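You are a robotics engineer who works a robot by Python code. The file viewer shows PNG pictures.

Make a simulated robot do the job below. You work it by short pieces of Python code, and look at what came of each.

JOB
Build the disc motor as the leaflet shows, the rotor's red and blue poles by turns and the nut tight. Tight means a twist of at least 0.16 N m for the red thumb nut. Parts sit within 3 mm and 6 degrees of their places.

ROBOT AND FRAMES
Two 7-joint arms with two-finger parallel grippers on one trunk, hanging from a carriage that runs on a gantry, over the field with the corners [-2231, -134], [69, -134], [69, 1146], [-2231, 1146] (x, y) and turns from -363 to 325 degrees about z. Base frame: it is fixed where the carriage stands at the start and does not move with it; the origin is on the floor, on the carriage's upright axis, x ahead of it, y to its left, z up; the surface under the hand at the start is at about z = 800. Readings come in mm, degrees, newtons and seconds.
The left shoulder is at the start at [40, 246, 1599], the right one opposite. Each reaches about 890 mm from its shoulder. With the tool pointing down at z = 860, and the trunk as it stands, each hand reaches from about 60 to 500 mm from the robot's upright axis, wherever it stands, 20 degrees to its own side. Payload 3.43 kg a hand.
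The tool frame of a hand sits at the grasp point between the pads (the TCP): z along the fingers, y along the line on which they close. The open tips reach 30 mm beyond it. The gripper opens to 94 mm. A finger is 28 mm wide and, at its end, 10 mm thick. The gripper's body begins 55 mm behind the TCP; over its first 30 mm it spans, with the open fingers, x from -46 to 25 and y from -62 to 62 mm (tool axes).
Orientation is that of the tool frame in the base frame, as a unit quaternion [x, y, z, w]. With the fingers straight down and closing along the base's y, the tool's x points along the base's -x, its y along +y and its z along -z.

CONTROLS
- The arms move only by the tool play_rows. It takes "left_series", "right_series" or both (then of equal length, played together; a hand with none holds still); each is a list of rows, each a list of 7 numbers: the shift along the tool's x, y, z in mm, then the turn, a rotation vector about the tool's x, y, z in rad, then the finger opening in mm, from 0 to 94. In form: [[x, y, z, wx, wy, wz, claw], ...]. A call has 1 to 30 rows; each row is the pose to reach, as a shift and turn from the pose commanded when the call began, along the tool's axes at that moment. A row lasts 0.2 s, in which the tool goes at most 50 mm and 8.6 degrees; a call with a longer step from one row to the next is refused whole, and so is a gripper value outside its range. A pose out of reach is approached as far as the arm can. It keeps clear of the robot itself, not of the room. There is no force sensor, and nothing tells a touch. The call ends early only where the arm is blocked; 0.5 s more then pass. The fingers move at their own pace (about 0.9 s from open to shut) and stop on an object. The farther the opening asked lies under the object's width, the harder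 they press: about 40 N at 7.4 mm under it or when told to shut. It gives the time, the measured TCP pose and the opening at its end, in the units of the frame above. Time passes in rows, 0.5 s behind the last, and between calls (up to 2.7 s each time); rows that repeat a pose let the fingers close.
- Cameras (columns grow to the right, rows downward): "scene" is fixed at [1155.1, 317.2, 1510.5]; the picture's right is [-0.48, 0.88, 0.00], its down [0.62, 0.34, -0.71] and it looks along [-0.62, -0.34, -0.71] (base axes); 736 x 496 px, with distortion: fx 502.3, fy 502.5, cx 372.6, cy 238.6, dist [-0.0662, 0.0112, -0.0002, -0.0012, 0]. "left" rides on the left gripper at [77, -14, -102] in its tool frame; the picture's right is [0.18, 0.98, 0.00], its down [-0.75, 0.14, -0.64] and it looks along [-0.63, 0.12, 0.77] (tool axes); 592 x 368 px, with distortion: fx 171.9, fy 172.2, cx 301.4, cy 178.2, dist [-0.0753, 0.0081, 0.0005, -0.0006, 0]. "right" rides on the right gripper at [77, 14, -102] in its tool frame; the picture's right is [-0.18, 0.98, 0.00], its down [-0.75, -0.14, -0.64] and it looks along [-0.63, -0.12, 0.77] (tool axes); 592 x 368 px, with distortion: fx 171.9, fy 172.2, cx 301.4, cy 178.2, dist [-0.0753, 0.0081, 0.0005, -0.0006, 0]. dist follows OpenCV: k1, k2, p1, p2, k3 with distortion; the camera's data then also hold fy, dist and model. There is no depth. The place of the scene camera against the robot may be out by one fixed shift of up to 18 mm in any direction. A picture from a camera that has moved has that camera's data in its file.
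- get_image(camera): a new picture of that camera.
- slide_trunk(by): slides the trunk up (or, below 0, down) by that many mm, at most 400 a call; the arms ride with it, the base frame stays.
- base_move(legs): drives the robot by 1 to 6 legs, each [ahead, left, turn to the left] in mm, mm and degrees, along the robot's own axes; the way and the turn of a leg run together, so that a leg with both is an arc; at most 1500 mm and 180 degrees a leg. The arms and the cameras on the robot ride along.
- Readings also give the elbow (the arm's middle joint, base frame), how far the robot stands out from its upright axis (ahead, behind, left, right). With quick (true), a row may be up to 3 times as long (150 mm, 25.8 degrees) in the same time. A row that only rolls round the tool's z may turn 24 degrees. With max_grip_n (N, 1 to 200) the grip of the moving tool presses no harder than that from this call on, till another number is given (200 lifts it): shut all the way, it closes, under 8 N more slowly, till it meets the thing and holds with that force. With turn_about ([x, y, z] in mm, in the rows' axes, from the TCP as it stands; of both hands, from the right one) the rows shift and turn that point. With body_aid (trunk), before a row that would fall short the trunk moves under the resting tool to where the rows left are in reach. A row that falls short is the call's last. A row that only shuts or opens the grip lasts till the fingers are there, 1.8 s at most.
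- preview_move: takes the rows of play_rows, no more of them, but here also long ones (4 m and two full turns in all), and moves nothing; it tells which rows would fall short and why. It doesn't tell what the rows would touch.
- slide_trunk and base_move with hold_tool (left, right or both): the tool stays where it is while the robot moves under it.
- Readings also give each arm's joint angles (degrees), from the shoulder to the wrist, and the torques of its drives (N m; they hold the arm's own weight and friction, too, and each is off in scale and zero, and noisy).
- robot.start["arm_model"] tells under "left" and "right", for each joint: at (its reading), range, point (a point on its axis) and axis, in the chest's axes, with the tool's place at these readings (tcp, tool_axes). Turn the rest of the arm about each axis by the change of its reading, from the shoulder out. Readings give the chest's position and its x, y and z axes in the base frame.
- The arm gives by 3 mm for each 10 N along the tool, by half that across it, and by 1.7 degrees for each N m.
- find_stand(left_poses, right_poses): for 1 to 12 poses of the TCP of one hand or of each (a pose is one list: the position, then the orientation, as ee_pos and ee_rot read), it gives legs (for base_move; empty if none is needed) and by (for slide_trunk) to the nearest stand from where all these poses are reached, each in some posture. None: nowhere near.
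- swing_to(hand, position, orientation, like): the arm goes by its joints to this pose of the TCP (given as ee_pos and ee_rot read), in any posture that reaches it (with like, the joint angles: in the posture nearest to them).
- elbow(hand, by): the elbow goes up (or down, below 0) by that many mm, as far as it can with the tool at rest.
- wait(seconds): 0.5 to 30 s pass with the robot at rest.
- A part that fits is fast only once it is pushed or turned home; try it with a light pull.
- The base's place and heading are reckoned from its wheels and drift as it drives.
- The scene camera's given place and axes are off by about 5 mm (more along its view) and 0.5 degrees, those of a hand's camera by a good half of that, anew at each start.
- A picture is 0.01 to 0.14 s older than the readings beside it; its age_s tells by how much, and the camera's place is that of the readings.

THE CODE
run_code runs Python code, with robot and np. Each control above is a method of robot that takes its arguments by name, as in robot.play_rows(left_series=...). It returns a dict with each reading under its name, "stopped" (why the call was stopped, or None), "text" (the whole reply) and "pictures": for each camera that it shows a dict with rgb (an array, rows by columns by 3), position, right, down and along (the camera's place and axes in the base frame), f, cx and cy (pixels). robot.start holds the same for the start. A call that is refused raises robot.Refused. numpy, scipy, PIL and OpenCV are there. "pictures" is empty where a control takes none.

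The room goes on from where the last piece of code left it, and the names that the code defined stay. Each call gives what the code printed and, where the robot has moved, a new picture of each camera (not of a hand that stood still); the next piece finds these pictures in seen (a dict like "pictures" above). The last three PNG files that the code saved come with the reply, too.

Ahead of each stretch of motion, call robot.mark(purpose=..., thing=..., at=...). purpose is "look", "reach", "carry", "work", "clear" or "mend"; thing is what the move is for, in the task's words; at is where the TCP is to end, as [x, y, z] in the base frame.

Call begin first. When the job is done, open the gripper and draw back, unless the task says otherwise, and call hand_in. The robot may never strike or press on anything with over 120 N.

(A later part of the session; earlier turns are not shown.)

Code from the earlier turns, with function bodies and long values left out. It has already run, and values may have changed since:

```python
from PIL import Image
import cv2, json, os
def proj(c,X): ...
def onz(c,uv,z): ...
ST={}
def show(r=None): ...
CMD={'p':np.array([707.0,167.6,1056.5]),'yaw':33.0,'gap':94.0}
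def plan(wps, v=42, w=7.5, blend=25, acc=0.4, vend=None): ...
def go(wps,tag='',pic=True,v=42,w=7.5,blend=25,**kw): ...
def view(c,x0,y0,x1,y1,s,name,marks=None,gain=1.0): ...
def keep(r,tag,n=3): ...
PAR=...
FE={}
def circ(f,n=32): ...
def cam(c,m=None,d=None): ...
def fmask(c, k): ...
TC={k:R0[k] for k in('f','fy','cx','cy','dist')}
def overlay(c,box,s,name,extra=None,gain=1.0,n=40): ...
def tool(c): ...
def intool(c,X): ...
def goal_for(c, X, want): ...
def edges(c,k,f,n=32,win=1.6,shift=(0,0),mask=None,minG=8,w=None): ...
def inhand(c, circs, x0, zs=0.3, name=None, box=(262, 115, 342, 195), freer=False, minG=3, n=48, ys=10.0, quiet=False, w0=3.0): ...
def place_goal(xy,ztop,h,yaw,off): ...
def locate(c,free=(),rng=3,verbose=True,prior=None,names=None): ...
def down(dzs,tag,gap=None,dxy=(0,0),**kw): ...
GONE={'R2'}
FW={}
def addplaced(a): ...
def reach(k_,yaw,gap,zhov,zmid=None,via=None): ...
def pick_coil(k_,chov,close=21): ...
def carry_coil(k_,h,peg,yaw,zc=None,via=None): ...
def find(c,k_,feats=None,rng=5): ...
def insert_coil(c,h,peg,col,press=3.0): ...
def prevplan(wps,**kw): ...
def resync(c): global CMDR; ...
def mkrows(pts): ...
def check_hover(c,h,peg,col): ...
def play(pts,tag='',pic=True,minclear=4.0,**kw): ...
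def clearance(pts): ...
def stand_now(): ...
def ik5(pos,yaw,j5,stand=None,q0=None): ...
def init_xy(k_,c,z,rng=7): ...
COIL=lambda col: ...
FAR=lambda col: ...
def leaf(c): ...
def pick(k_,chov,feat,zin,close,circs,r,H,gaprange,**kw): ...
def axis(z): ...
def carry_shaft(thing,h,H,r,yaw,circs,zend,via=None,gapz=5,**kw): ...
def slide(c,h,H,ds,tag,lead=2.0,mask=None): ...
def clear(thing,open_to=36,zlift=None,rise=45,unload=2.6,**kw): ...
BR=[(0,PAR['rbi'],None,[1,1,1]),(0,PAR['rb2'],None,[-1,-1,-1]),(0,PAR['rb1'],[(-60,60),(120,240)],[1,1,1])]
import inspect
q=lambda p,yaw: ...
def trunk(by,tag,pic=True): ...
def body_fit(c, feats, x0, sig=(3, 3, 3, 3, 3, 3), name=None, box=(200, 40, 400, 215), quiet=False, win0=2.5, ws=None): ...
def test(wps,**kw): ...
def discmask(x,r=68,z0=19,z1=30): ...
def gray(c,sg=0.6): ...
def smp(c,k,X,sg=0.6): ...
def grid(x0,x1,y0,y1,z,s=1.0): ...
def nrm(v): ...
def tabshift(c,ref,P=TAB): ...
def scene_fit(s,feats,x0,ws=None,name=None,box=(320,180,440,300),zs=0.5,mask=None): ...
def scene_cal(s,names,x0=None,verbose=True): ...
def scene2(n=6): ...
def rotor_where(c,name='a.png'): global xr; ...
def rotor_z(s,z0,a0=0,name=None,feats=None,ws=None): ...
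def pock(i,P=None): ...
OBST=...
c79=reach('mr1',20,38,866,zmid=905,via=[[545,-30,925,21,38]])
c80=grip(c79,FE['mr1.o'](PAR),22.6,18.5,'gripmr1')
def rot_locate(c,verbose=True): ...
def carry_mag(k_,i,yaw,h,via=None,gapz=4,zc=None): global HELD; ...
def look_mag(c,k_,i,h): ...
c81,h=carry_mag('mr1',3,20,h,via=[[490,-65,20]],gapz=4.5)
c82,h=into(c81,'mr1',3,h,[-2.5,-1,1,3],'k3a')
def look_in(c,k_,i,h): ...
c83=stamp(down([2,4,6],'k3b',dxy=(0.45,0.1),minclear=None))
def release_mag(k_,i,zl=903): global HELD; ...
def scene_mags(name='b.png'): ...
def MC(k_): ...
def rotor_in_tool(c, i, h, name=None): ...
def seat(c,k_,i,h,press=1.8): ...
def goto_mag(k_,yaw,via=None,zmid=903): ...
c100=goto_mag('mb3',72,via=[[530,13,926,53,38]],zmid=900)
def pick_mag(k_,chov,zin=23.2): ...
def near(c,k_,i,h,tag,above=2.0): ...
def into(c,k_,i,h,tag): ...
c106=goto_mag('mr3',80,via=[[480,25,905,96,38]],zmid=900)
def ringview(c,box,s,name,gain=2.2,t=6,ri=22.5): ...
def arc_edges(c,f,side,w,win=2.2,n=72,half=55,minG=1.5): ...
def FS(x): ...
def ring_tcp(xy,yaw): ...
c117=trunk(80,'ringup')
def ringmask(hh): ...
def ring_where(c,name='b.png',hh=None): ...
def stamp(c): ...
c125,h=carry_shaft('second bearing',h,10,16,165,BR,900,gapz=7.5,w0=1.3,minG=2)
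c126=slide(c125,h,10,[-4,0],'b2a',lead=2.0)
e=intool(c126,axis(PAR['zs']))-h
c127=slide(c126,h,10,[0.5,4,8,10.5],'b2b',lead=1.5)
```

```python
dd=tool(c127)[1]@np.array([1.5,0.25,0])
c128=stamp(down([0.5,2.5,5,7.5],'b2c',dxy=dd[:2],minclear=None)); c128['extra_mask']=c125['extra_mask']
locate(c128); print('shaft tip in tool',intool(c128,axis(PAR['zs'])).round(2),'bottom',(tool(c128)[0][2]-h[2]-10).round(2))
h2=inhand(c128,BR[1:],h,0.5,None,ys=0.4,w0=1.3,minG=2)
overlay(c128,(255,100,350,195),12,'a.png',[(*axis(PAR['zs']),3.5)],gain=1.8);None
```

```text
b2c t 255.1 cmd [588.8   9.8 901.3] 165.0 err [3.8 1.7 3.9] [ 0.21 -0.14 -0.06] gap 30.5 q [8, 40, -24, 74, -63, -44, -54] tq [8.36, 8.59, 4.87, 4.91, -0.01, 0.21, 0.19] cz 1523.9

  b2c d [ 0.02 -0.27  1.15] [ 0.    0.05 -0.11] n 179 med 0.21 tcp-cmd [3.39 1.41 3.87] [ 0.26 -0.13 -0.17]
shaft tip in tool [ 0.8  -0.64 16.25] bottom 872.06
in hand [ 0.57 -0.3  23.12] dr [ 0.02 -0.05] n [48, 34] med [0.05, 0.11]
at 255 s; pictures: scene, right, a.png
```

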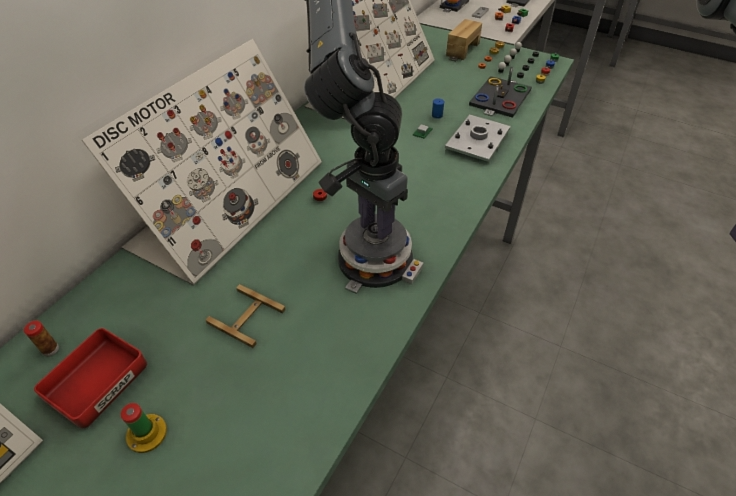

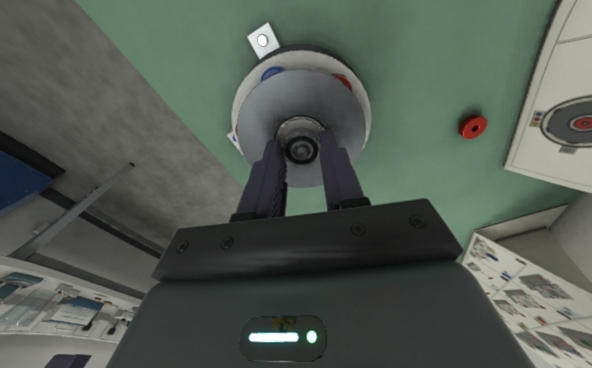

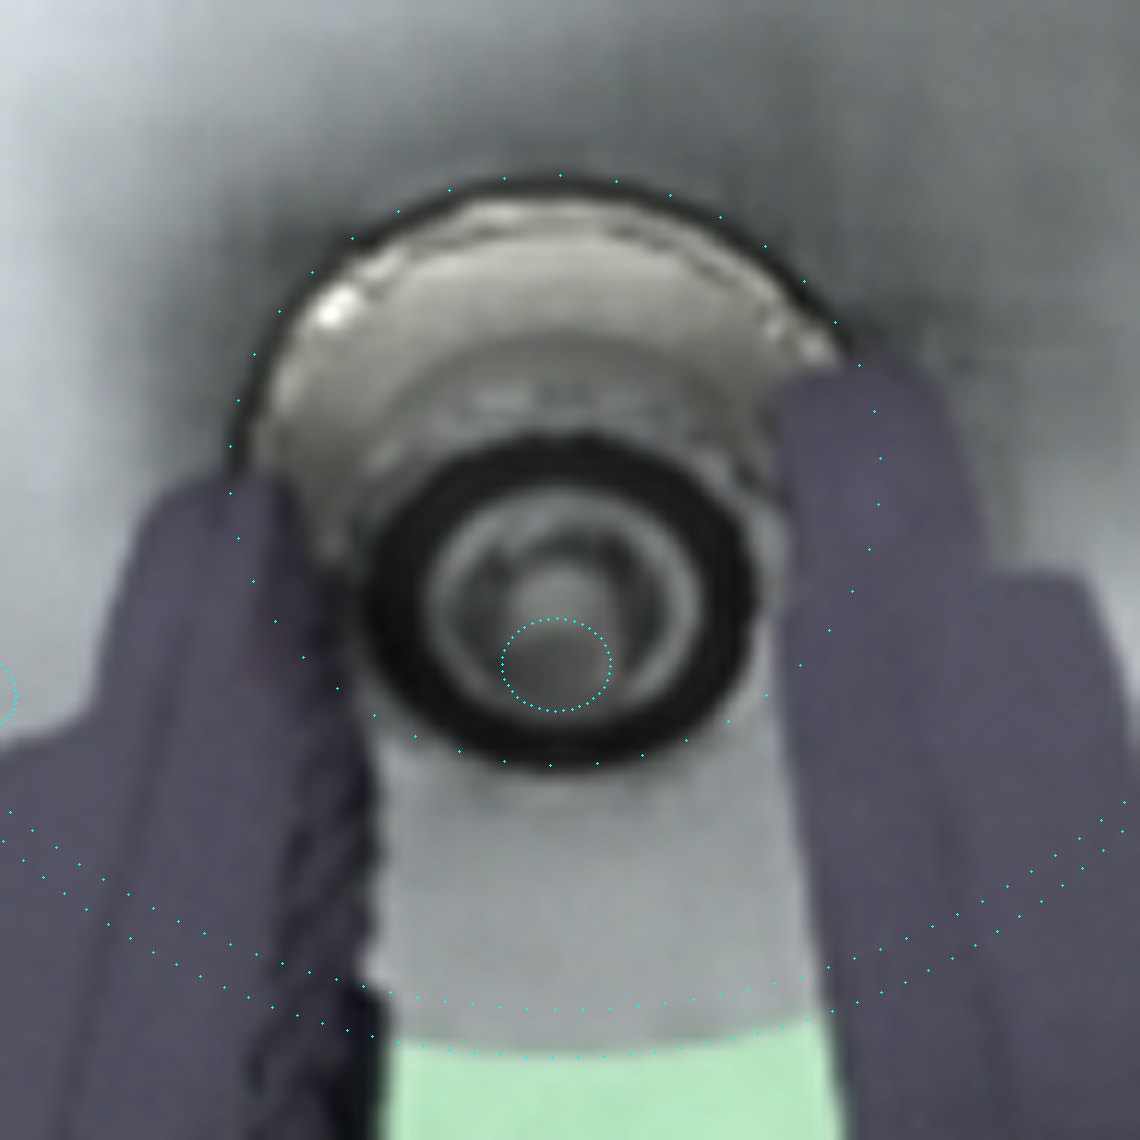

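```python
c129=stamp(down([2.5,4.8,6.8],'b2d',minclear=None)); c129['extra_mask']=c125['extra_mask']
locate(c129); print('shaft tip in tool',intool(c129,axis(PAR['zs'])).round(2),'bottom',(tool(c129)[0][2]-h[2]-10).round(2))
h2=inhand(c129,BR[1:],h,0.5,None,ys=0.4,w0=1.3,minG=2)
```

```text
b2d t 255.9 cmd [588.8   9.8 894.5] 165.0 err [2.5 1.7 7.2] [ 0.11 -0.01  0.05] gap 30.5 q [9, 40, -24, 74, -62, -44, -54] tq [8.15, 7.57, 4.76, 3.42, 0.51, 0.07, 0.16] cz 1524.0

  b2d d [-0.47 -0.29  0.19] [ 0.09  0.01 -0.12] n 177 med 0.227 tcp-cmd [3.48 1.22 6.47] [ 0.21  0.02 -0.1 ]
shaft tip in tool [ 0.69 -0.85 12.04] bottom 867.86
in hand [ 0.55 -0.3  23.1 ] dr [ 0.06 -0.05] n [44, 34] med [0.1, 0.1]
at 256 s; pictures: scene, right
```

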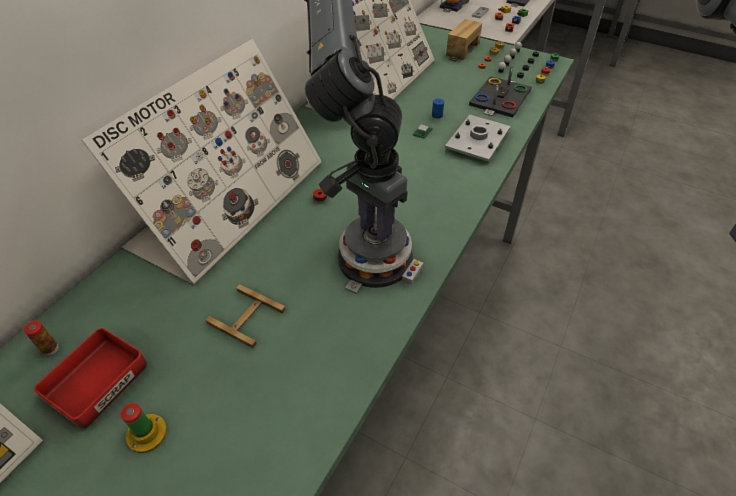

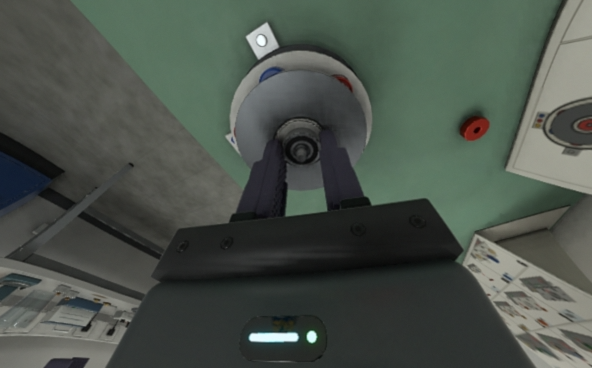

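```python
HELD=None
clear('second bearing',open_to=39,zlift=924,unload=2.8,minclear=None)
OBST.append(('brg',lambda:(PAR['ax'],PAR['ay'],16,878)))
PAR.update(b2x=PAR['ax'],b2y=PAR['ay'],zb2=877.9)
FE['b2.a']=lambda P:(P['b2x'],P['b2y'],P['zb2'],P['rb1']); FE['b2.b']=lambda P:(P['b2x'],P['b2y'],P['zb2'],P['rb2']); FW['b2.a']=[1,1,1]; FW['b2.b']=[-1,-1,-1]
c130=stamp(keep(ST,'brg2 on')); locate(c130,['b2x','b2y'],prior={'b2x':0.4,'b2y':0.4}); print({n:len(e['uv']) for n,e in c130['E'].items()})
overlay(c130,(255,90,350,175),12,'a.png',[(*axis(PAR['zs']),3.5)],gain=1.5)
ims=[]
for c in (c100,c106,c117,c129,c79,c81,c80,c83):
    u,v=proj(cam(c),[PAR['nutx'],PAR['nuty'],810])[0]; u=int(np.clip(u,28,560)); v=int(np.clip(v,28,330))
    ims.append(view(c,u-27,v-27,u+27,v+27,7,None,None,1.6))
Image.fromarray(np.vstack([np.hstack(ims[:4]),np.hstack(ims[4:])])).save('b.png')
```

```text
clear t 257.8 cmd [588.8   9.8 924. ] 165.0 err [3.9 0.9 5.7] [-0.01 -0.11  0.05] gap 38.7 q [8, 41, -21, 78, -69, -45, -49] tq [8.37, 8.88, 4.91, 4.57, -0.12, 0.15, 0.23] cz 1523.9
b2x=592.93(0.14) b2y=11.83(0.13)
  brg2 on d [ 1.12 -0.33 -0.45] [ 0.05 -0.1  -0.11] n 256 med 0.171 tcp-cmd [3.56 0.98 4.68] [ 0.02 -0.15 -0.07]
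{'tb': 8, 'nut.o': 32, 'nut.i': 20, 'rot.o': 53, 'rng.o': 62, 'rng.i': 26, 'b2.a': 32, 'b2.b': 22}
at 258 s; pictures: scene, right, a.png, b.png
```

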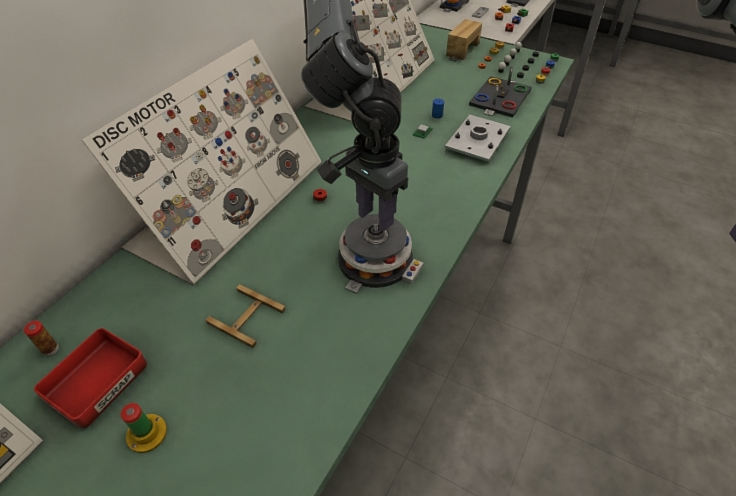

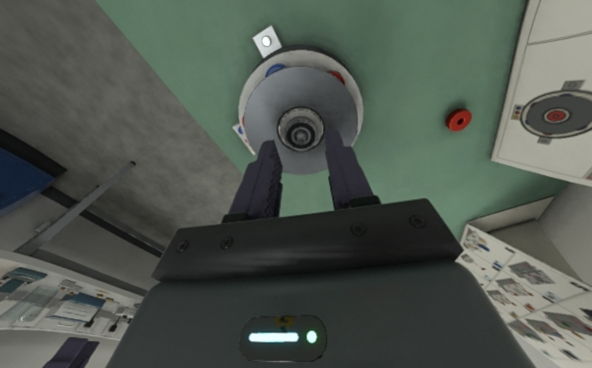

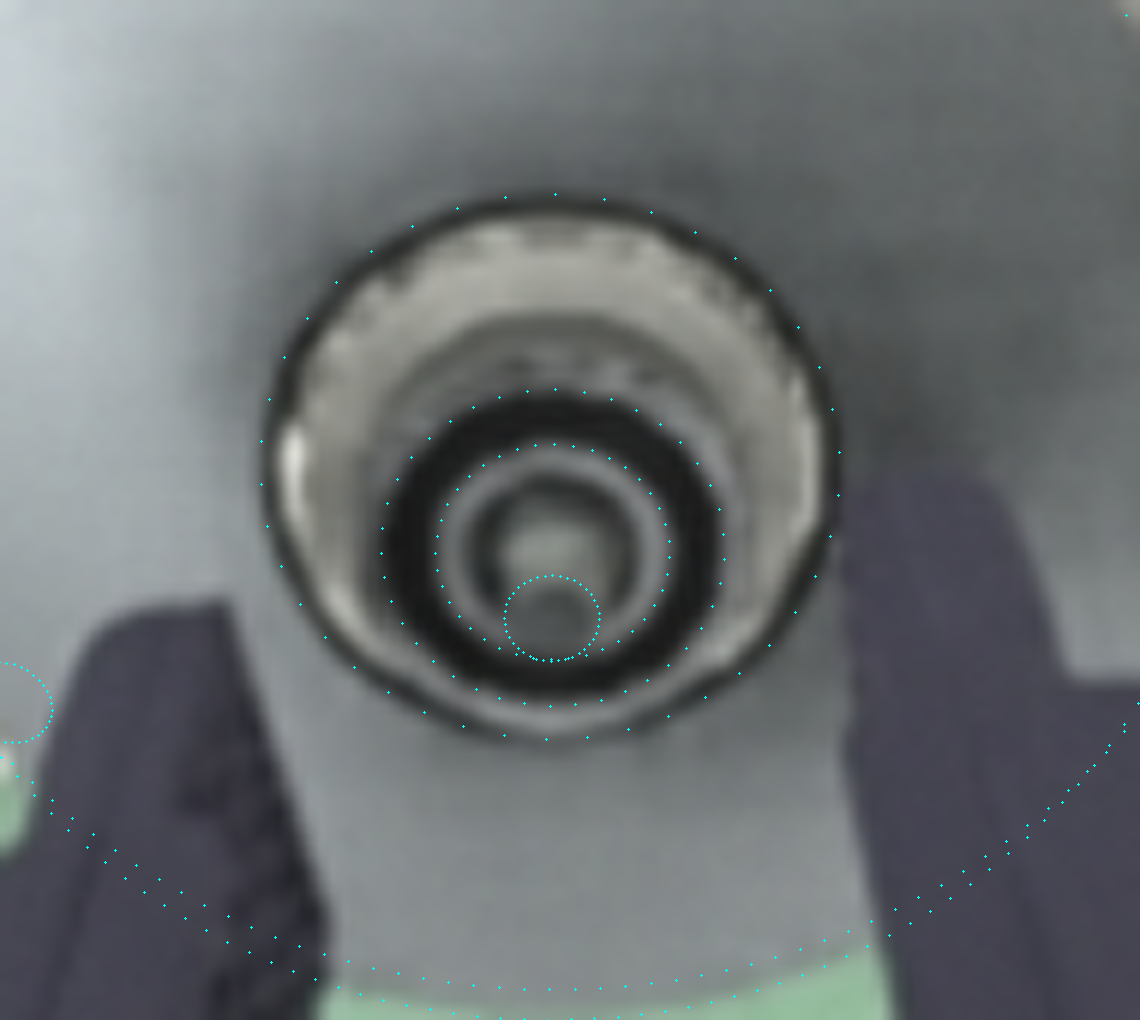

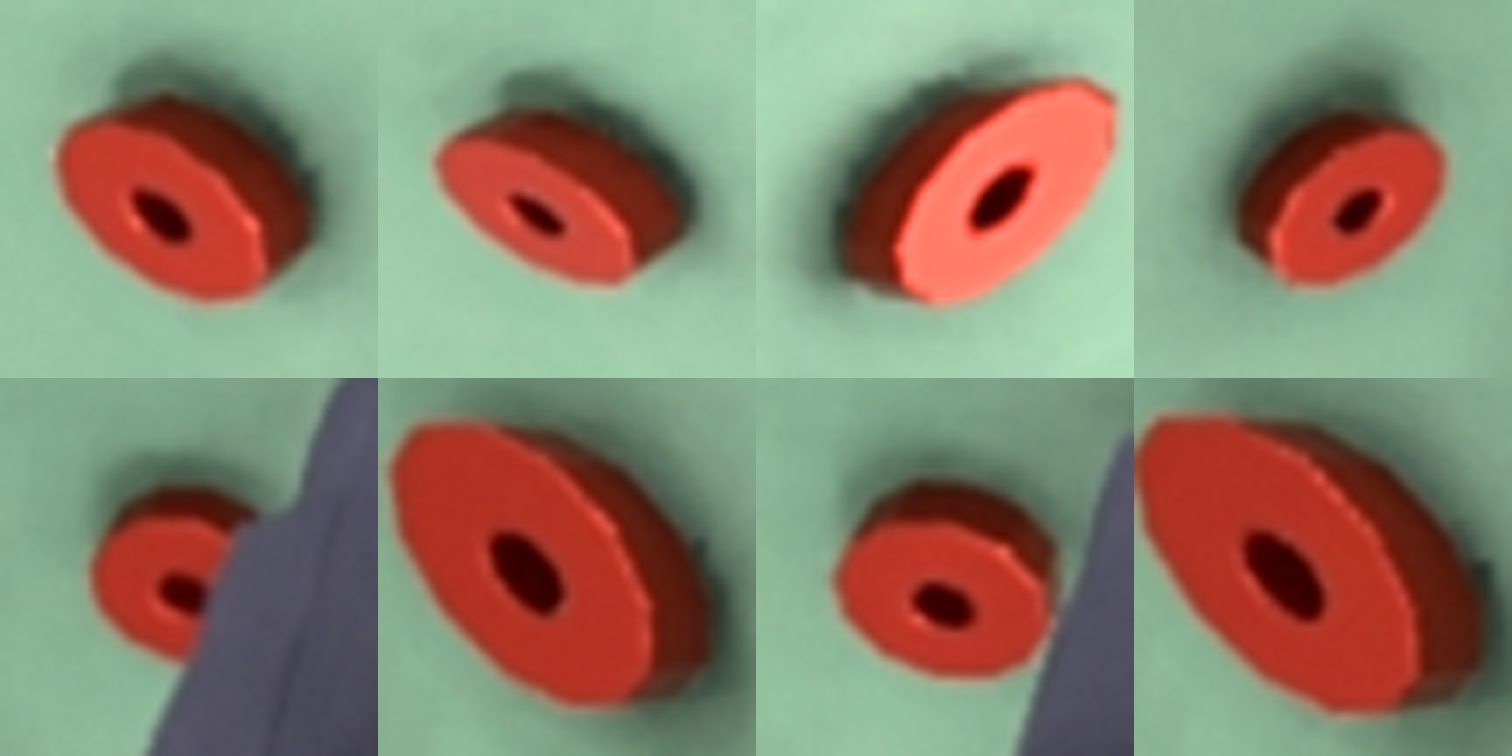

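```python
nx,ny=PAR['nutx'],PAR['nuty']; print(nx,ny)
for c in (c81,c82,c83,c80,c117,c100):
    k=cam(c); e=edges(c,k,(nx,ny,PAR['zn'],14.3),144,win=2.0,minG=3,mask=fmask(c,k),w=[-1,0.3,0.3])
    X=onz(k,e['uv'],PAR['zn'])[:,:2]-[nx,ny]; th=np.arctan2(X[:,1],X[:,0]); r=np.hypot(*X.T); out=[]
    for n in (8,10,12,14,16):
        A_=np.c_[np.ones(len(th)),np.cos(th),np.sin(th),np.cos(2*th),np.sin(2*th),np.cos(n*th),np.sin(n*th)]; co=np.linalg.lstsq(A_,r,rcond=None)[0]
        out.append((n,round(np.hypot(*co[5:]),2),round(np.degrees(np.arctan2(co[6],co[5]))/n%(360/n),1)))
    print(c['tag'],len(r),round(co[0],2),[(a,float(b),float(d)) for a,b,d in out])
def poly(x,y,z,R,a0,n=12,m=4):
    a=np.radians(a0+360/n*np.arange(n+1)); V_=np.c_[x+R*np.cos(a),y+R*np.sin(a),np.full(n+1,z)]
    return np.vstack([V_[i]+(V_[i+1]-V_[i])*t for i in range(n) for t in np.arange(m)/m])
c=c83; k=cam(c); u,v=proj(k,[nx,ny,810])[0].astype(int)
view(c,u-35,v-35,u+35,v+35,14,'a.png',np.vstack([proj(k,circ((nx,ny,z,14.4),48)) for z in(815.9,802.3)]+[proj(k,circ((nx,ny,815.9,r),24)) for r in (4,)]),1.6);None
```

```text
496.88996655993134 -175.9444954281254
hovk3 144 14.76 [(8, 0.02, 31.3), (10, 0.02, 15.0), (12, 0.13, 21.6), (14, 0.05, 7.5), (16, 0.03, 16.0)]
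k3a 144 14.75 [(8, 0.07, 11.9), (10, 0.05, 11.5), (12, 0.1, 20.5), (14, 0.1, 11.7), (16, 0.02, 19.3)]
k3b 144 14.74 [(8, 0.03, 15.9), (10, 0.02, 33.6), (12, 0.16, 22.7), (14, 0.06, 7.6), (16, 0.03, 19.9)]
gripmr1 84 14.43 [(8, 0.15, 31.3), (10, 0.11, 16.8), (12, 0.1, 29.8), (14, 0.05, 20.8), (16, 0.02, 1.3)]
ringup 144 14.19 [(8, 0.04, 13.1), (10, 0.06, 28.0), (12, 0.08, 21.1), (14, 0.03, 15.3), (16, 0.01, 2.1)]
hovmb3 144 14.76 [(8, 0.15, 20.6), (10, 0.07, 7.2), (12, 0.18, 23.7), (14, 0.09, 15.8), (16, 0.02, 6.9)]
at 258 s; pictures: a.png
```

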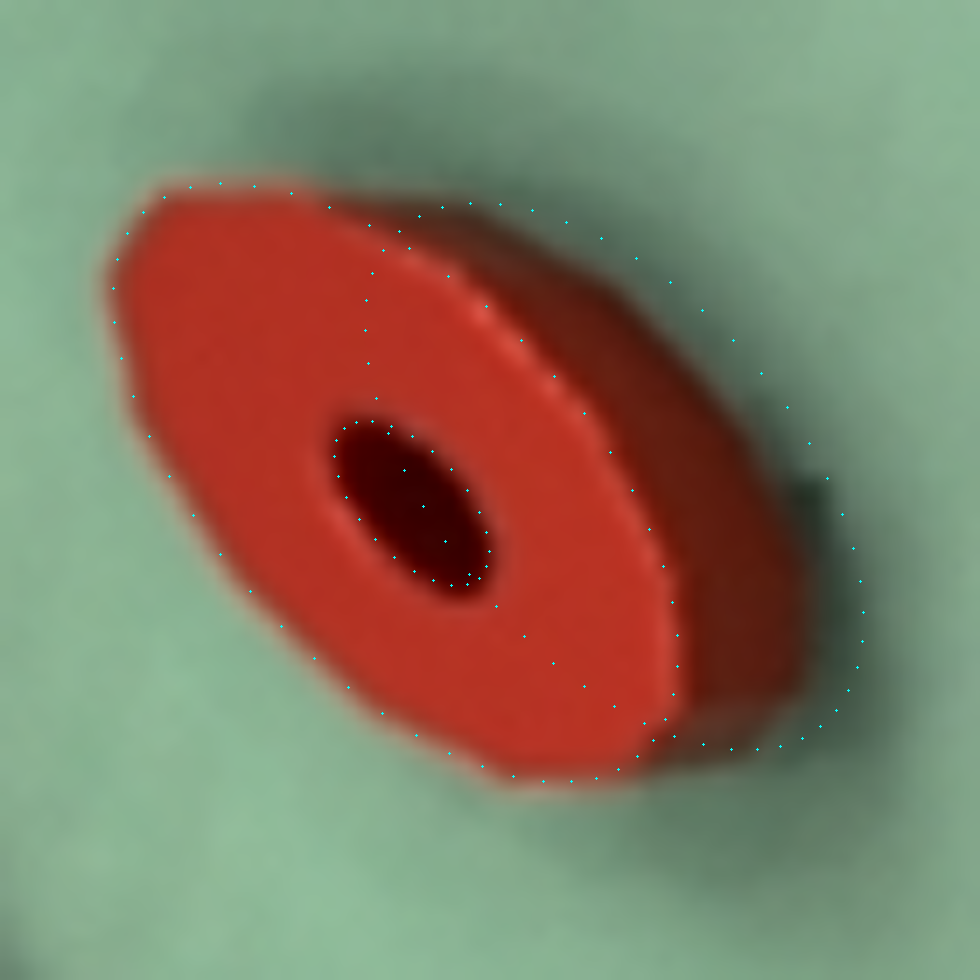

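```python
yawN=216.8; PAR['rn']=14.6
robot.mark(purpose='reach',thing='red thumb nut',at=[nx,ny,836])
OFF=np.array([3.0,1.0,4.0])
c131=reach('nut',yawN,44,866,zmid=905,via=[[555,-60,924,182,44]])
try: find(c131,'nut')
except AssertionError: print('loose')
overlay(c131,(240,70,370,190),9,'a.png',gain=1.3)
g_=robot.get_image(camera='right'); print([k for k in g_ if k!='pictures'])
```

```text
[[ 583.   -2.  924.  168.   39.]
 [ 572.  -25.  924.  174.   44.]
 [ 558.  -54.  923.  181.   44.]
 [ 545.  -80.  921.  188.   44.]
 [ 532. -104.  917.  195.   44.]
 [ 520. -128.  913.  202.   44.]
 [ 507. -152.  909.  209.   44.]
 [ 496. -173.  897.  216.   44.]
 [ 494. -177.  874.  217.   44.]
 [ 494. -177.  862.  217.   44.]]
Traceback (most recent call last):
  File "code153", line 5, in <module>
    c131=reach('nut',yawN,44,866,zmid=905,via=[[555,-60,924,182,44]])
  File "code35", line 10, in reach
    return stamp(play(tr,'hov'+k_))
                 ~~~~^^^^^^^^^^^^^
  File "code49", line 19, in play
    if minclear is not None and cl[0]<minclear: print(np.round(pts)); raise RuntimeError('not moved, clearance %s'%(cl,))
                                                                      ^^^^^^^^^^^^^^^^^^^^^^^^^^^^^^^^^^^^^^^^^^^^^^^^^^^
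RuntimeError: not moved, clearance (np.float64(3.9555040018980208), 'shaft', array([571., -27., 924., 174.]))
at 258 s; pictures: none, as the robot has not moved
```

```python
c131=reach('nut',yawN,44,866,zmid=905,via=[[555,-60,925.5,182,44]])
try: find(c131,'nut')
except AssertionError: print('loose')
overlay(c131,(240,70,370,190),9,'a.png',gain=1.3)
g_=robot.get_image(camera='right'); print([k for k in g_ if k!='pictures'])
```

```text
hovnut t 260.2 cmd [ 493.9 -176.9  862. ] 216.8 err [3.7 1.3 4.7] [0.22 0.07 0.03] gap 43.7 q [-18, 61, -30, 84, -38, -22, -108] tq [0.81, 12.59, 4.69, 1.69, 0.07, 0.23, 0.19] cz 1524.5
nutx=497.03(0.91) nuty=-176.91(0.87)
  hovnut d [-0.    0.    0.01] [0. 0. 0.] n 53 med 0.273 tcp-cmd [4.5  1.09 3.74] [ 0.14  0.09 -0.  ]
nut {'nut.o': 32, 'nut.i': 20} moved [ 0.14 -0.96] in tool [-1.73  0.18 49.8 ]
med 0.28
['stopped', 'text', 'taken']
at 260 s; pictures: scene, right, a.png
```

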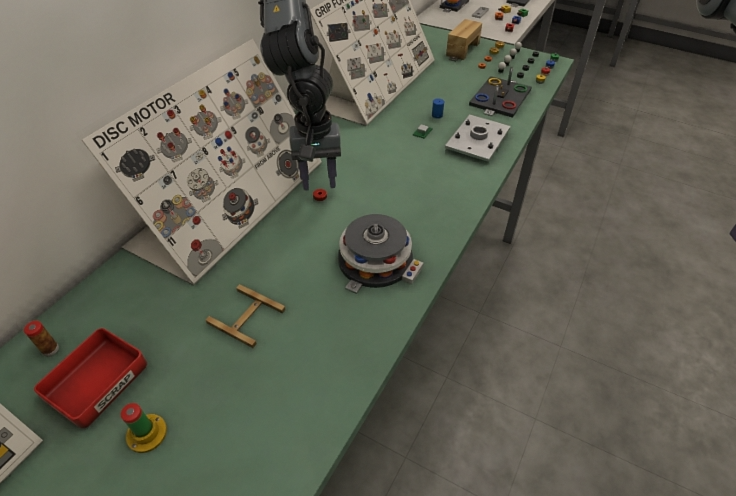

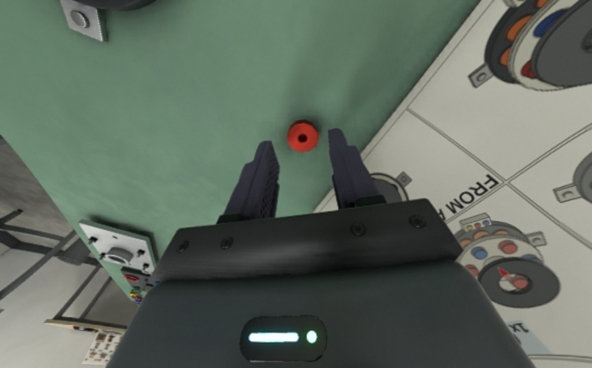

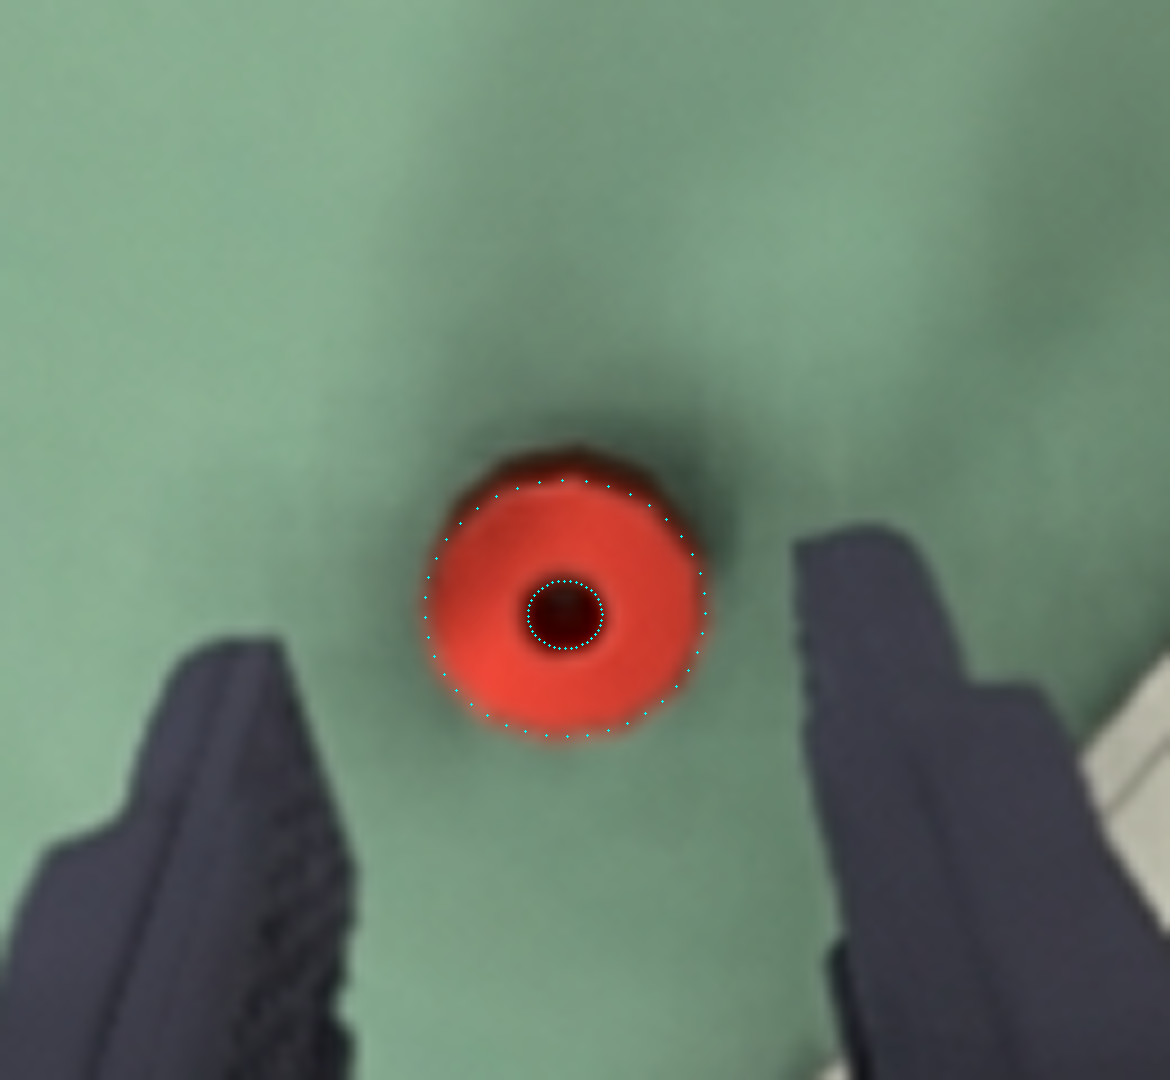

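```python
show()
NC=[(0,4.1,None,[1,-0.3,-0.3]),(0.2,14.65,[(125,235)],[-1,0.4,0.4]),(0.2,14.65,[(-55,55)],[-1,0,0])]
g=goal_for(c131,FE['nut.o'](PAR),[0,-0.3,20.5])
c132=stamp(go([[g[0],g[1],g[2]+14,yawN,44],[*g,yawN,44]],'roundnut',v=18,blend=6))
locate(c132,['nutx','nuty'],prior={'nutx':0.3,'nuty':0.3}); e=intool(c132,FE['nut.o'](PAR)); print(e.round(2))
hn=inhand(c132,NC,e,0.4,'a.png',freer=True,w0=2.0)
show()
```

```text
t 260.2 tcp [ 497.6 -175.6  866.7] yaw/tilt [-1.4317e+02  7.0000e-02  2.2000e-01] gap 43.7 q [-18.2, 60.9, -29.7, 83.5, -38.0, -22.3, -108.1] tq [0.81, 12.59, 4.69, 1.69, 0.07, 0.23, 0.19] elbow [365.1, -310.2, 1345.4] chest [61.8, 129.4, 1524.5]
roundnut t 261.3 cmd [ 492.7 -178.3  832.7] 216.8 err [5.  2.5 4.4] [ 0.15  0.29 -0.18] gap 43.7 q [-16, 56, -30, 77, -37, -22, -113] tq [1.45, 12.33, 4.21, 1.31, 0.11, 0.13, 0.13] cz 1524.0
nutx=496.92(0.29) nuty=-176.92(0.28)
  roundnut d [0.34 0.04 0.29] [-0. -0.  0.] n 51 med 0.181 tcp-cmd [5.17 2.09 4.47] [ 0.11  0.11 -0.14]
[-1.21  0.05 21.23]
in hand [-1.13 -0.26 21.24] dr [ 0.13 -0.09 -0.33] n [48, 15, 15] med [0.13, 0.11, 0.43]
t 261.3 tcp [ 497.7 -175.8  837.1] yaw/tilt [-143.38    0.29    0.15] gap 43.7 q [-15.7, 56.1, -30.4, 76.7, -36.7, -21.9, -113.3] tq [1.45, 12.33, 4.21, 1.31, 0.11, 0.13, 0.13] elbow [354.6, -298.5, 1323.2] chest [60.9, 130.2, 1524.0]
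at 261 s; pictures: scene, right, a.png
```

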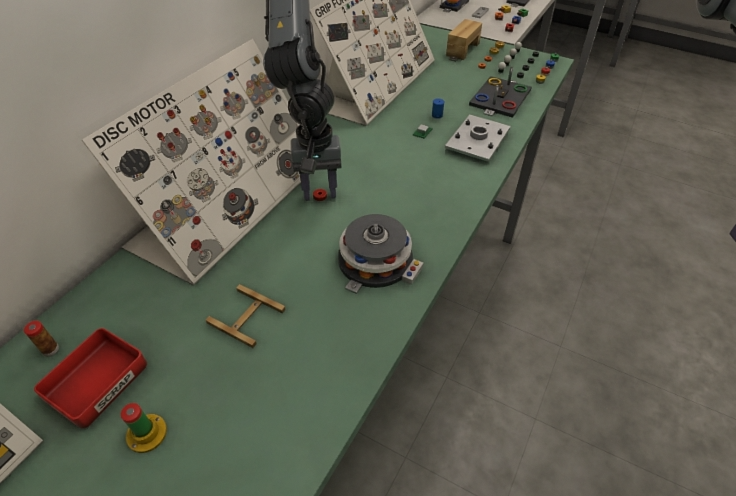

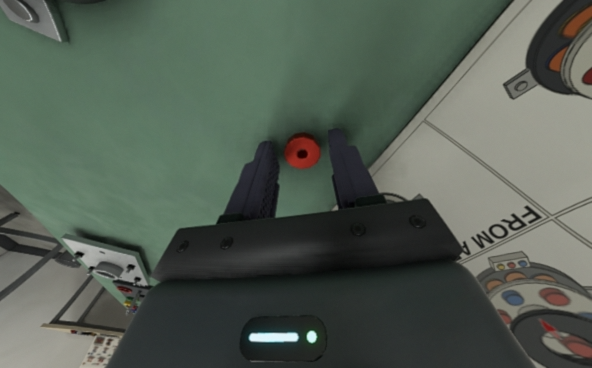

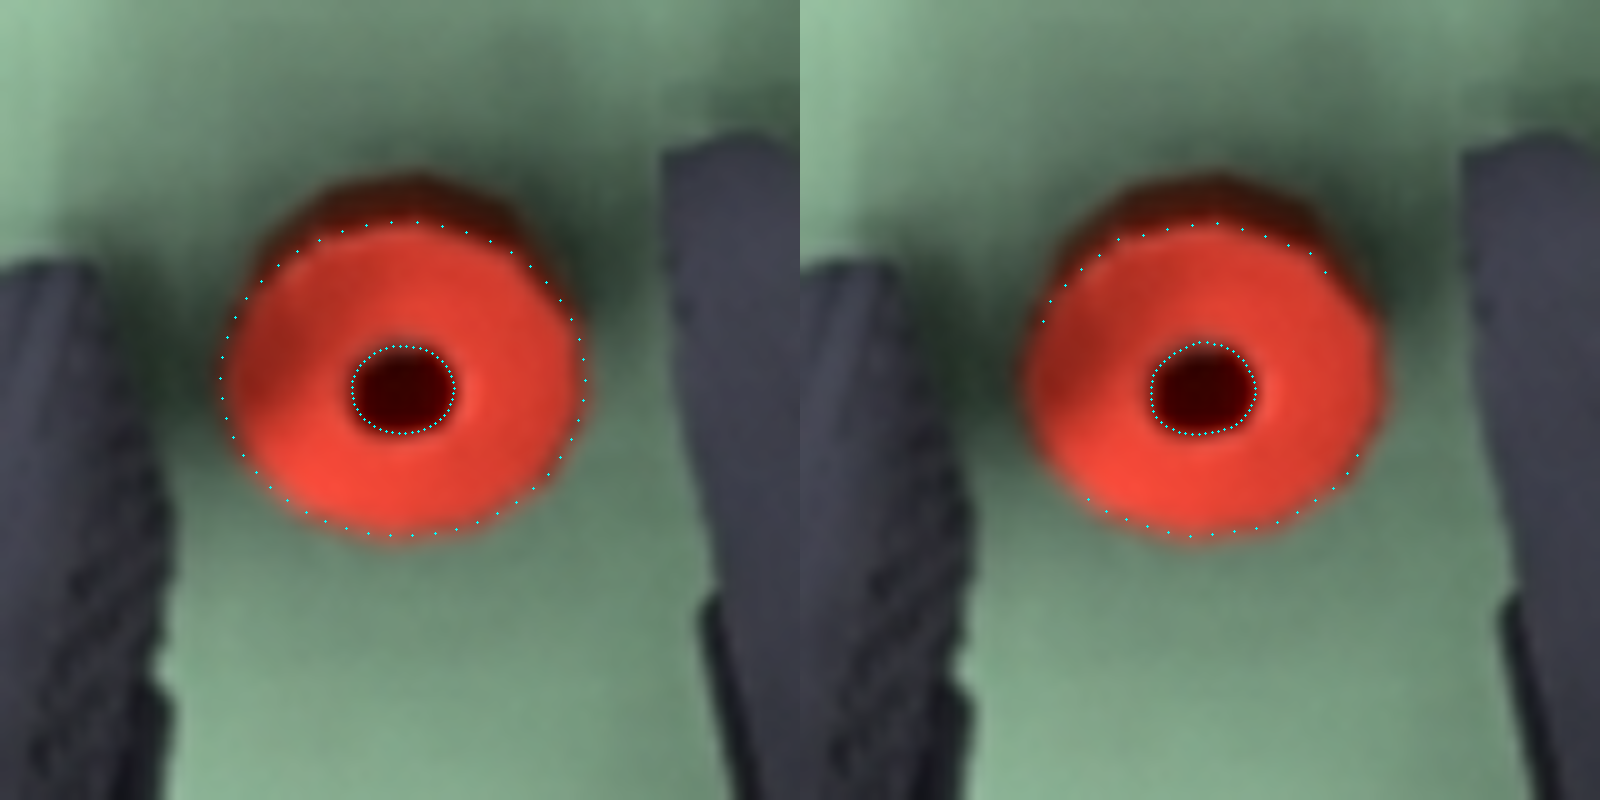

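```python
g=c132['cp']+tool(c132)[1]@np.array([-0.9,0,0.6])
c133=stamp(play([[*g,yawN,44],[*g,yawN,23.5]],'gripnut')); GONE.add('nut')
z0=tool(c133)[0][2]-PAR['zn']; print('z by pose',round(z0,2))
hn=inhand(c133,NC,[0,-0.28,(z0+20.6)/2],0.4,'a.png',w0=2.0,ys=0.3)
```

```text
gripnut t 262.3 cmd [ 492.  -178.8  832.1] 216.8 err [3.4 2.5 2.9] [ 0.04  0.25 -0.18] gap 28.0 q [-16, 56, -30, 76, -36, -22, -114] tq [2.12, 11.95, 4.17, 1.32, 0.06, 0.2, 0.14] cz 1524.0
z by pose 19.15
in hand [ 0.39 -0.58 19.84] dr [ 0.13 -0.02 -0.05] n [48, 15, 15] med [0.21, 0.09, 0.25]
at 262 s; pictures: scene, right, a.png
```

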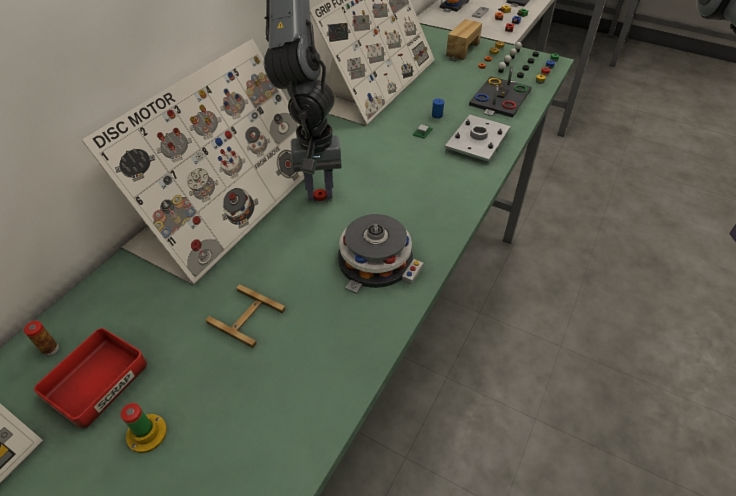

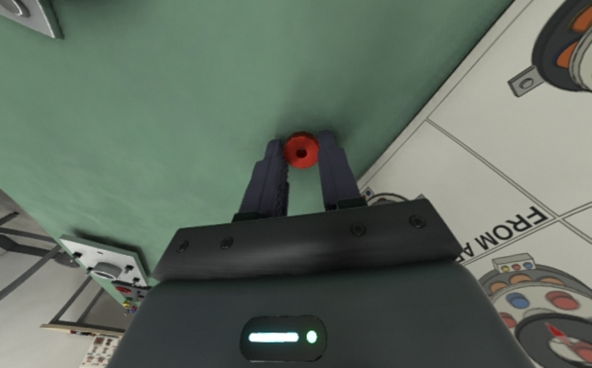

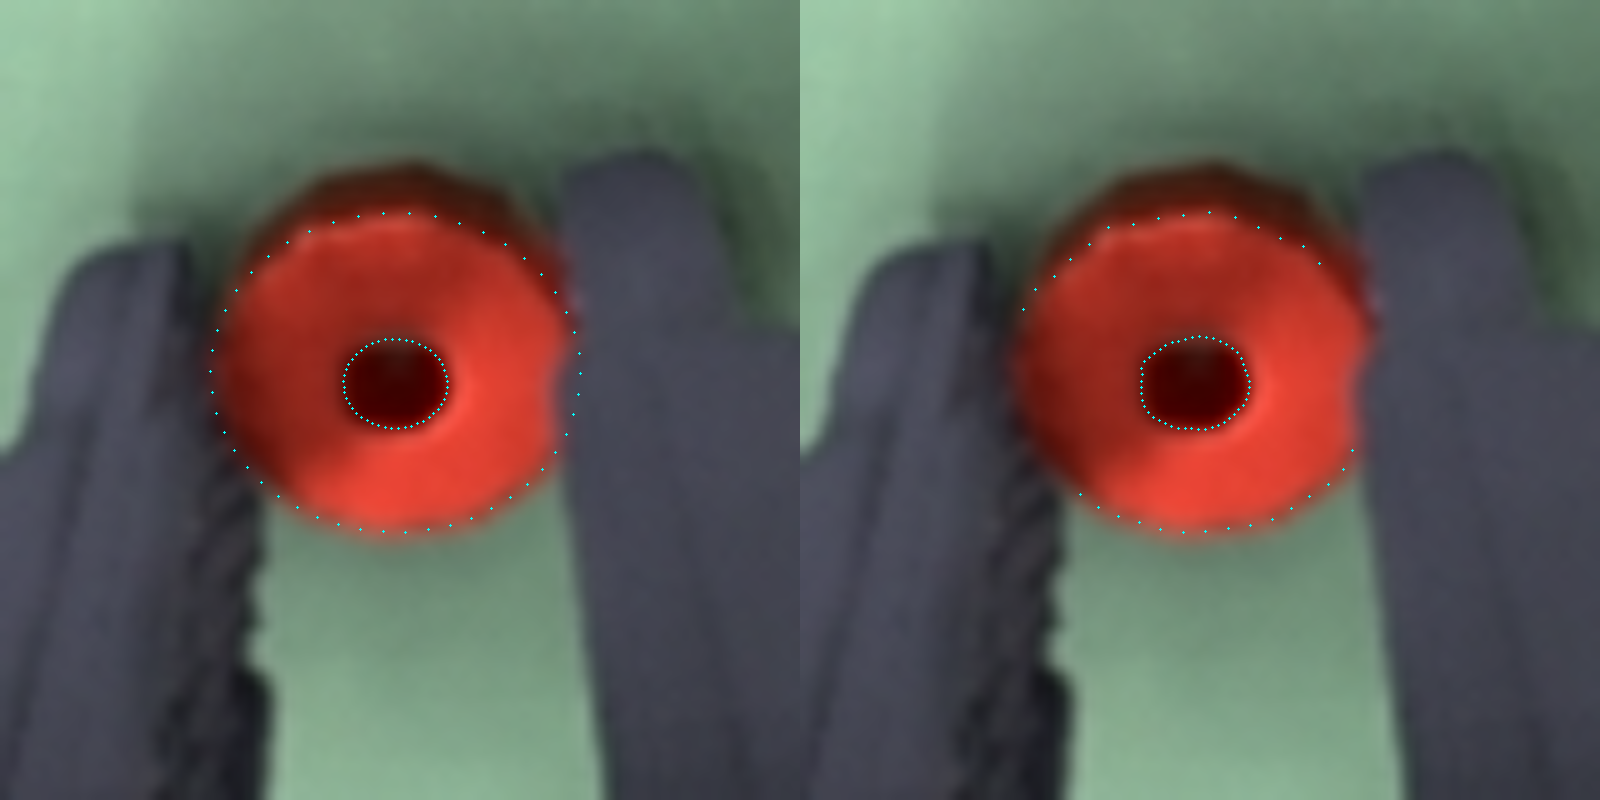

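```python
HN=13.8; hn=np.array([0.3,-0.45,20.0]); OFF=np.array([3.5,1.2,5.0])
for y0 in (262,270,277,285):
    g=place_goal(axis(0)[:2],PAR['zs']+7+HN,hn,y0,OFF); p=CMD['p']
    tr=plan([[p[0],p[1],p[2]+50,yawN,23.5],[540,-80,938,(yawN+y0)/2+5,23.5],[g[0],g[1],938,y0,23.5],[*g,y0,23.5]])
    rot=[[g[0],g[1],g[2]-8,y,23.5] for y in np.arange(y0,y0-331,-110)]
    print(y0,len(tr),robot.preview_move(right_series=mkrows(np.vstack([tr,rot])))['text'][:300])
```

```text
262 10 every row is in reach
270 11 every row is in reach
277 12 every row is in reach
285 13 every row is in reach
at 262 s; pictures: scene
```

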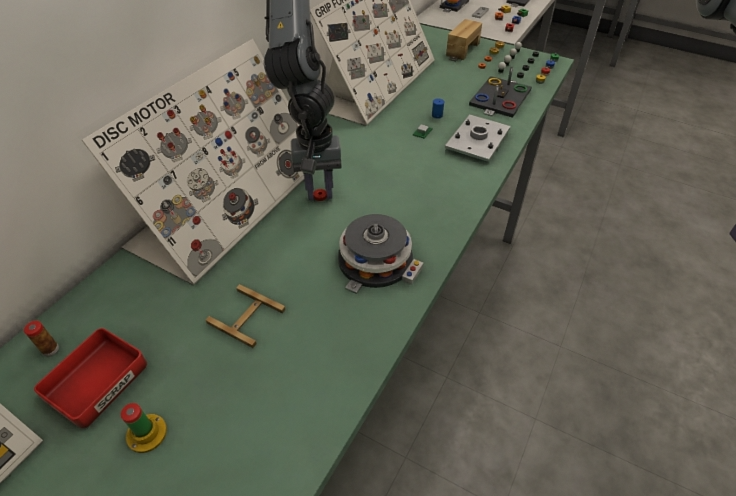

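```python
y0=275.0; HELD=(15,hn[2]+HN,29)
robot.mark(purpose='carry',thing='red thumb nut',at=[PAR['ax'],PAR['ay'],922])
g=place_goal(axis(0)[:2],PAR['zs']+7.5+HN,hn,y0,OFF); p=CMD['p']
c134=stamp(go([[p[0]+3,p[1]+8,p[2]+35,yawN,23.5],[535,-95,925,yawN+12,23.5],[g[0]-8,g[1]-15,938,y0-8,23.5],[g[0],g[1],936,y0,23.5],[*g,y0,23.5]],'hovshaft',blend=20,minclear=2.0))
def nutmask(hh):
    k=cam(TC); uv=np.vstack([proj(k,circ((hh[0],hh[1],hh[2]+dz,16.5),24)) for dz in(0,10)])
    m=np.zeros((368,592),np.uint8); cv2.fillConvexPoly(m,cv2.convexHull(np.round(uv).astype(np.int32)),1); return m
def nut_look(c,hh,name='a.png',verbose=True):
    c['extra_mask']=nutmask(hh); c['skip']|={'ty','tr','tb'}; locate(c,verbose=verbose)
    X=intool(c,axis(PAR['zs'])); print('shaft tip in tool',X.round(2),'tcp z',tool(c)[0][2].round(2),{n:len(e['uv']) for n,e in c['E'].items()})
    if name: overlay(c,(215,50,390,200),7,name,gain=1.3)
    return X
X=nut_look(c134,hn); h2=inhand(c134,NC,hn,0.3,'b.png',w0=1.5,ys=0.3); show(); print(ST['text'][-600:])
```

```text
[[ 493. -175.  848.  217.   24.]
 [ 500. -161.  874.  218.   24.]
 [ 516. -132.  897.  223.   24.]
 [ 531. -102.  919.  228.   24.]
 [ 543.  -80.  927.  235.   24.]
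 [ 551.  -64.  930.  242.   24.]
 [ 560.  -47.  932.  249.   24.]
 [ 569.  -30.  934.  256.   24.]
 [ 578.  -13.  937.  263.   24.]
 [ 585.    0.  937.  270.   24.]
 [ 589.    8.  935.  274.   24.]
 [ 590.   10.  925.  275.   24.]]
Traceback (most recent call last):
  File "code158", line 5, in <module>
    c134=stamp(go([[p[0]+3,p[1]+8,p[2]+35,yawN,23.5],[535,-95,925,yawN+12,23.5],[g[0]-8,g[1]-15,938,y0-8,23.5],[g[0],g[1],936,y0,23.5],[*g,y0,23.5]],'hovshaft',blend=20,minclear=2.0))
               ~~^^^^^^^^^^^^^^^^^^^^^^^^^^^^^^^^^^^^^^^^^^^^^^^^^^^^^^^^^^^^^^^^^^^^^^^^^^^^^^^^^^^^^^^^^^^^^^^^^^^^^^^^^^^^^^^^^^^^^^^^^^^^^^^^^^^^^^^^^^^^^^^^^^^^^^^^^^^^^^^^^^^^^
  File "code8", line 54, in go
    return play(plan(wps,v,w,blend),tag,pic,**kw)
  File "code49", line 19, in play
    if minclear is not None and cl[0]<minclear: print(np.round(pts)); raise RuntimeError('not moved, clearance %s'%(cl,))
                                                                      ^^^^^^^^^^^^^^^^^^^^^^^^^^^^^^^^^^^^^^^^^^^^^^^^^^^
RuntimeError: not moved, clearance (np.float64(1.3999999999999773), 'shaft', array([590.,  10., 925., 275.]))
at 262 s; pictures: none, as the robot has not moved
```

```python
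c134=stamp(go([[p[0]+3,p[1]+8,p[2]+35,yawN,23.5],[535,-95,925,yawN+12,23.5],[g[0]-8,g[1]-15,938,y0-8,23.5],[g[0],g[1],936,y0,23.5],[*g,y0,23.5]],'hovshaft',blend=20,minclear=1.0))
def nutmask(hh):
    k=cam(TC); uv=np.vstack([proj(k,circ((hh[0],hh[1],hh[2]+dz,16.5),24)) for dz in(0,10)])
    m=np.zeros((368,592),np.uint8); cv2.fillConvexPoly(m,cv2.convexHull(np.round(uv).astype(np.int32)),1); return m
def nut_look(c,hh,name='a.png',verbose=True):
    c['extra_mask']=nutmask(hh); c['skip']|={'ty','tr','tb'}; locate(c,verbose=verbose)
    X=intool(c,axis(PAR['zs'])); print('shaft tip in tool',X.round(2),'tcp z',tool(c)[0][2].round(2),{n:len(e['uv']) for n,e in c['E'].items()})
    if name: overlay(c,(215,50,390,200),7,name,gain=1.3)
    return X
X=nut_look(c134,hn); h2=inhand(c134,NC,hn,0.3,'b.png',w0=1.5,ys=0.3); show(); print(ST['text'][-600:])
```

```text
hovshaft t 265.2 cmd [590.2  10.3 925.2] 275.0 err [3.4 3.2 3.4] [-0.33  0.15  0.19] gap 28.0 q [18, 49, -42, 79, -64, -34, -150] tq [8.78, 9.43, 6.32, 3.4, -0.03, 0.19, 0.26] cz 1525.9

  hovshaft d [-0.42  0.13 -0.78] [ 0.01  0.01 -0.01] n 143 med 0.175 tcp-cmd [3.79 3.04 3.55] [-0.09  0.09  0.2 ]
shaft tip in tool [-1.45 -0.84 39.85] tcp z 928.75 {'rot.o': 56, 'rng.o': 61, 'rng.i': 16, 'b2.a': 9}
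in hand [ 0.12 -0.31 20.  ] dr [ 0.11 -0.01  0.01] n [48, 15, 14] med [0.19, 0.13, 0.12]
t 265.2 tcp [593.6  13.5 928.6] yaw/tilt [-84.81   0.15  -0.33] gap 28.0 q [17.7, 49.2, -42.1, 79.3, -63.6, -34.4, -149.7] tq [8.78, 9.43, 6.32, 3.4, -0.03, 0.19, 0.26] elbow [438.7, -207.6, 1306.2] chest [61.8, 130.8, 1525.9]
 428.2, 1234.0]
right_ee_pos: [593.6, 13.5, 928.6]
right_ee_rot: [0.674, 0.738, -0.003, 0.001]
right_finger_gap: 28.0
right_joint angles: [17.7, 49.2, -42.1, 79.3, -63.6, -34.4, -149.7]
right_joint torques: [8.78, 9.43, 6.32, 3.4, -0.03, 0.19, 0.26]
right_elbow: [438.7, -207.6, 1306.2]
right joints allow a turn about the tool's z of: [360.0, -30.0]
trunk travel left (down, up): [-678.0, 103.0]
robot x, y, heading: [62.7, 131.3, 32.8]
stands out: [616.0, 94.0, 307.0, 569.0]
chest position: [61.8, 130.8, 1525.9]
chest axes: [[0.8386, 0.5447, 0.0], [-0.5447, 0.8386, -0.0001], [-0.0001, 0.0, 1.0]]
at 265 s; pictures: scene, right, a.png, b.png
```

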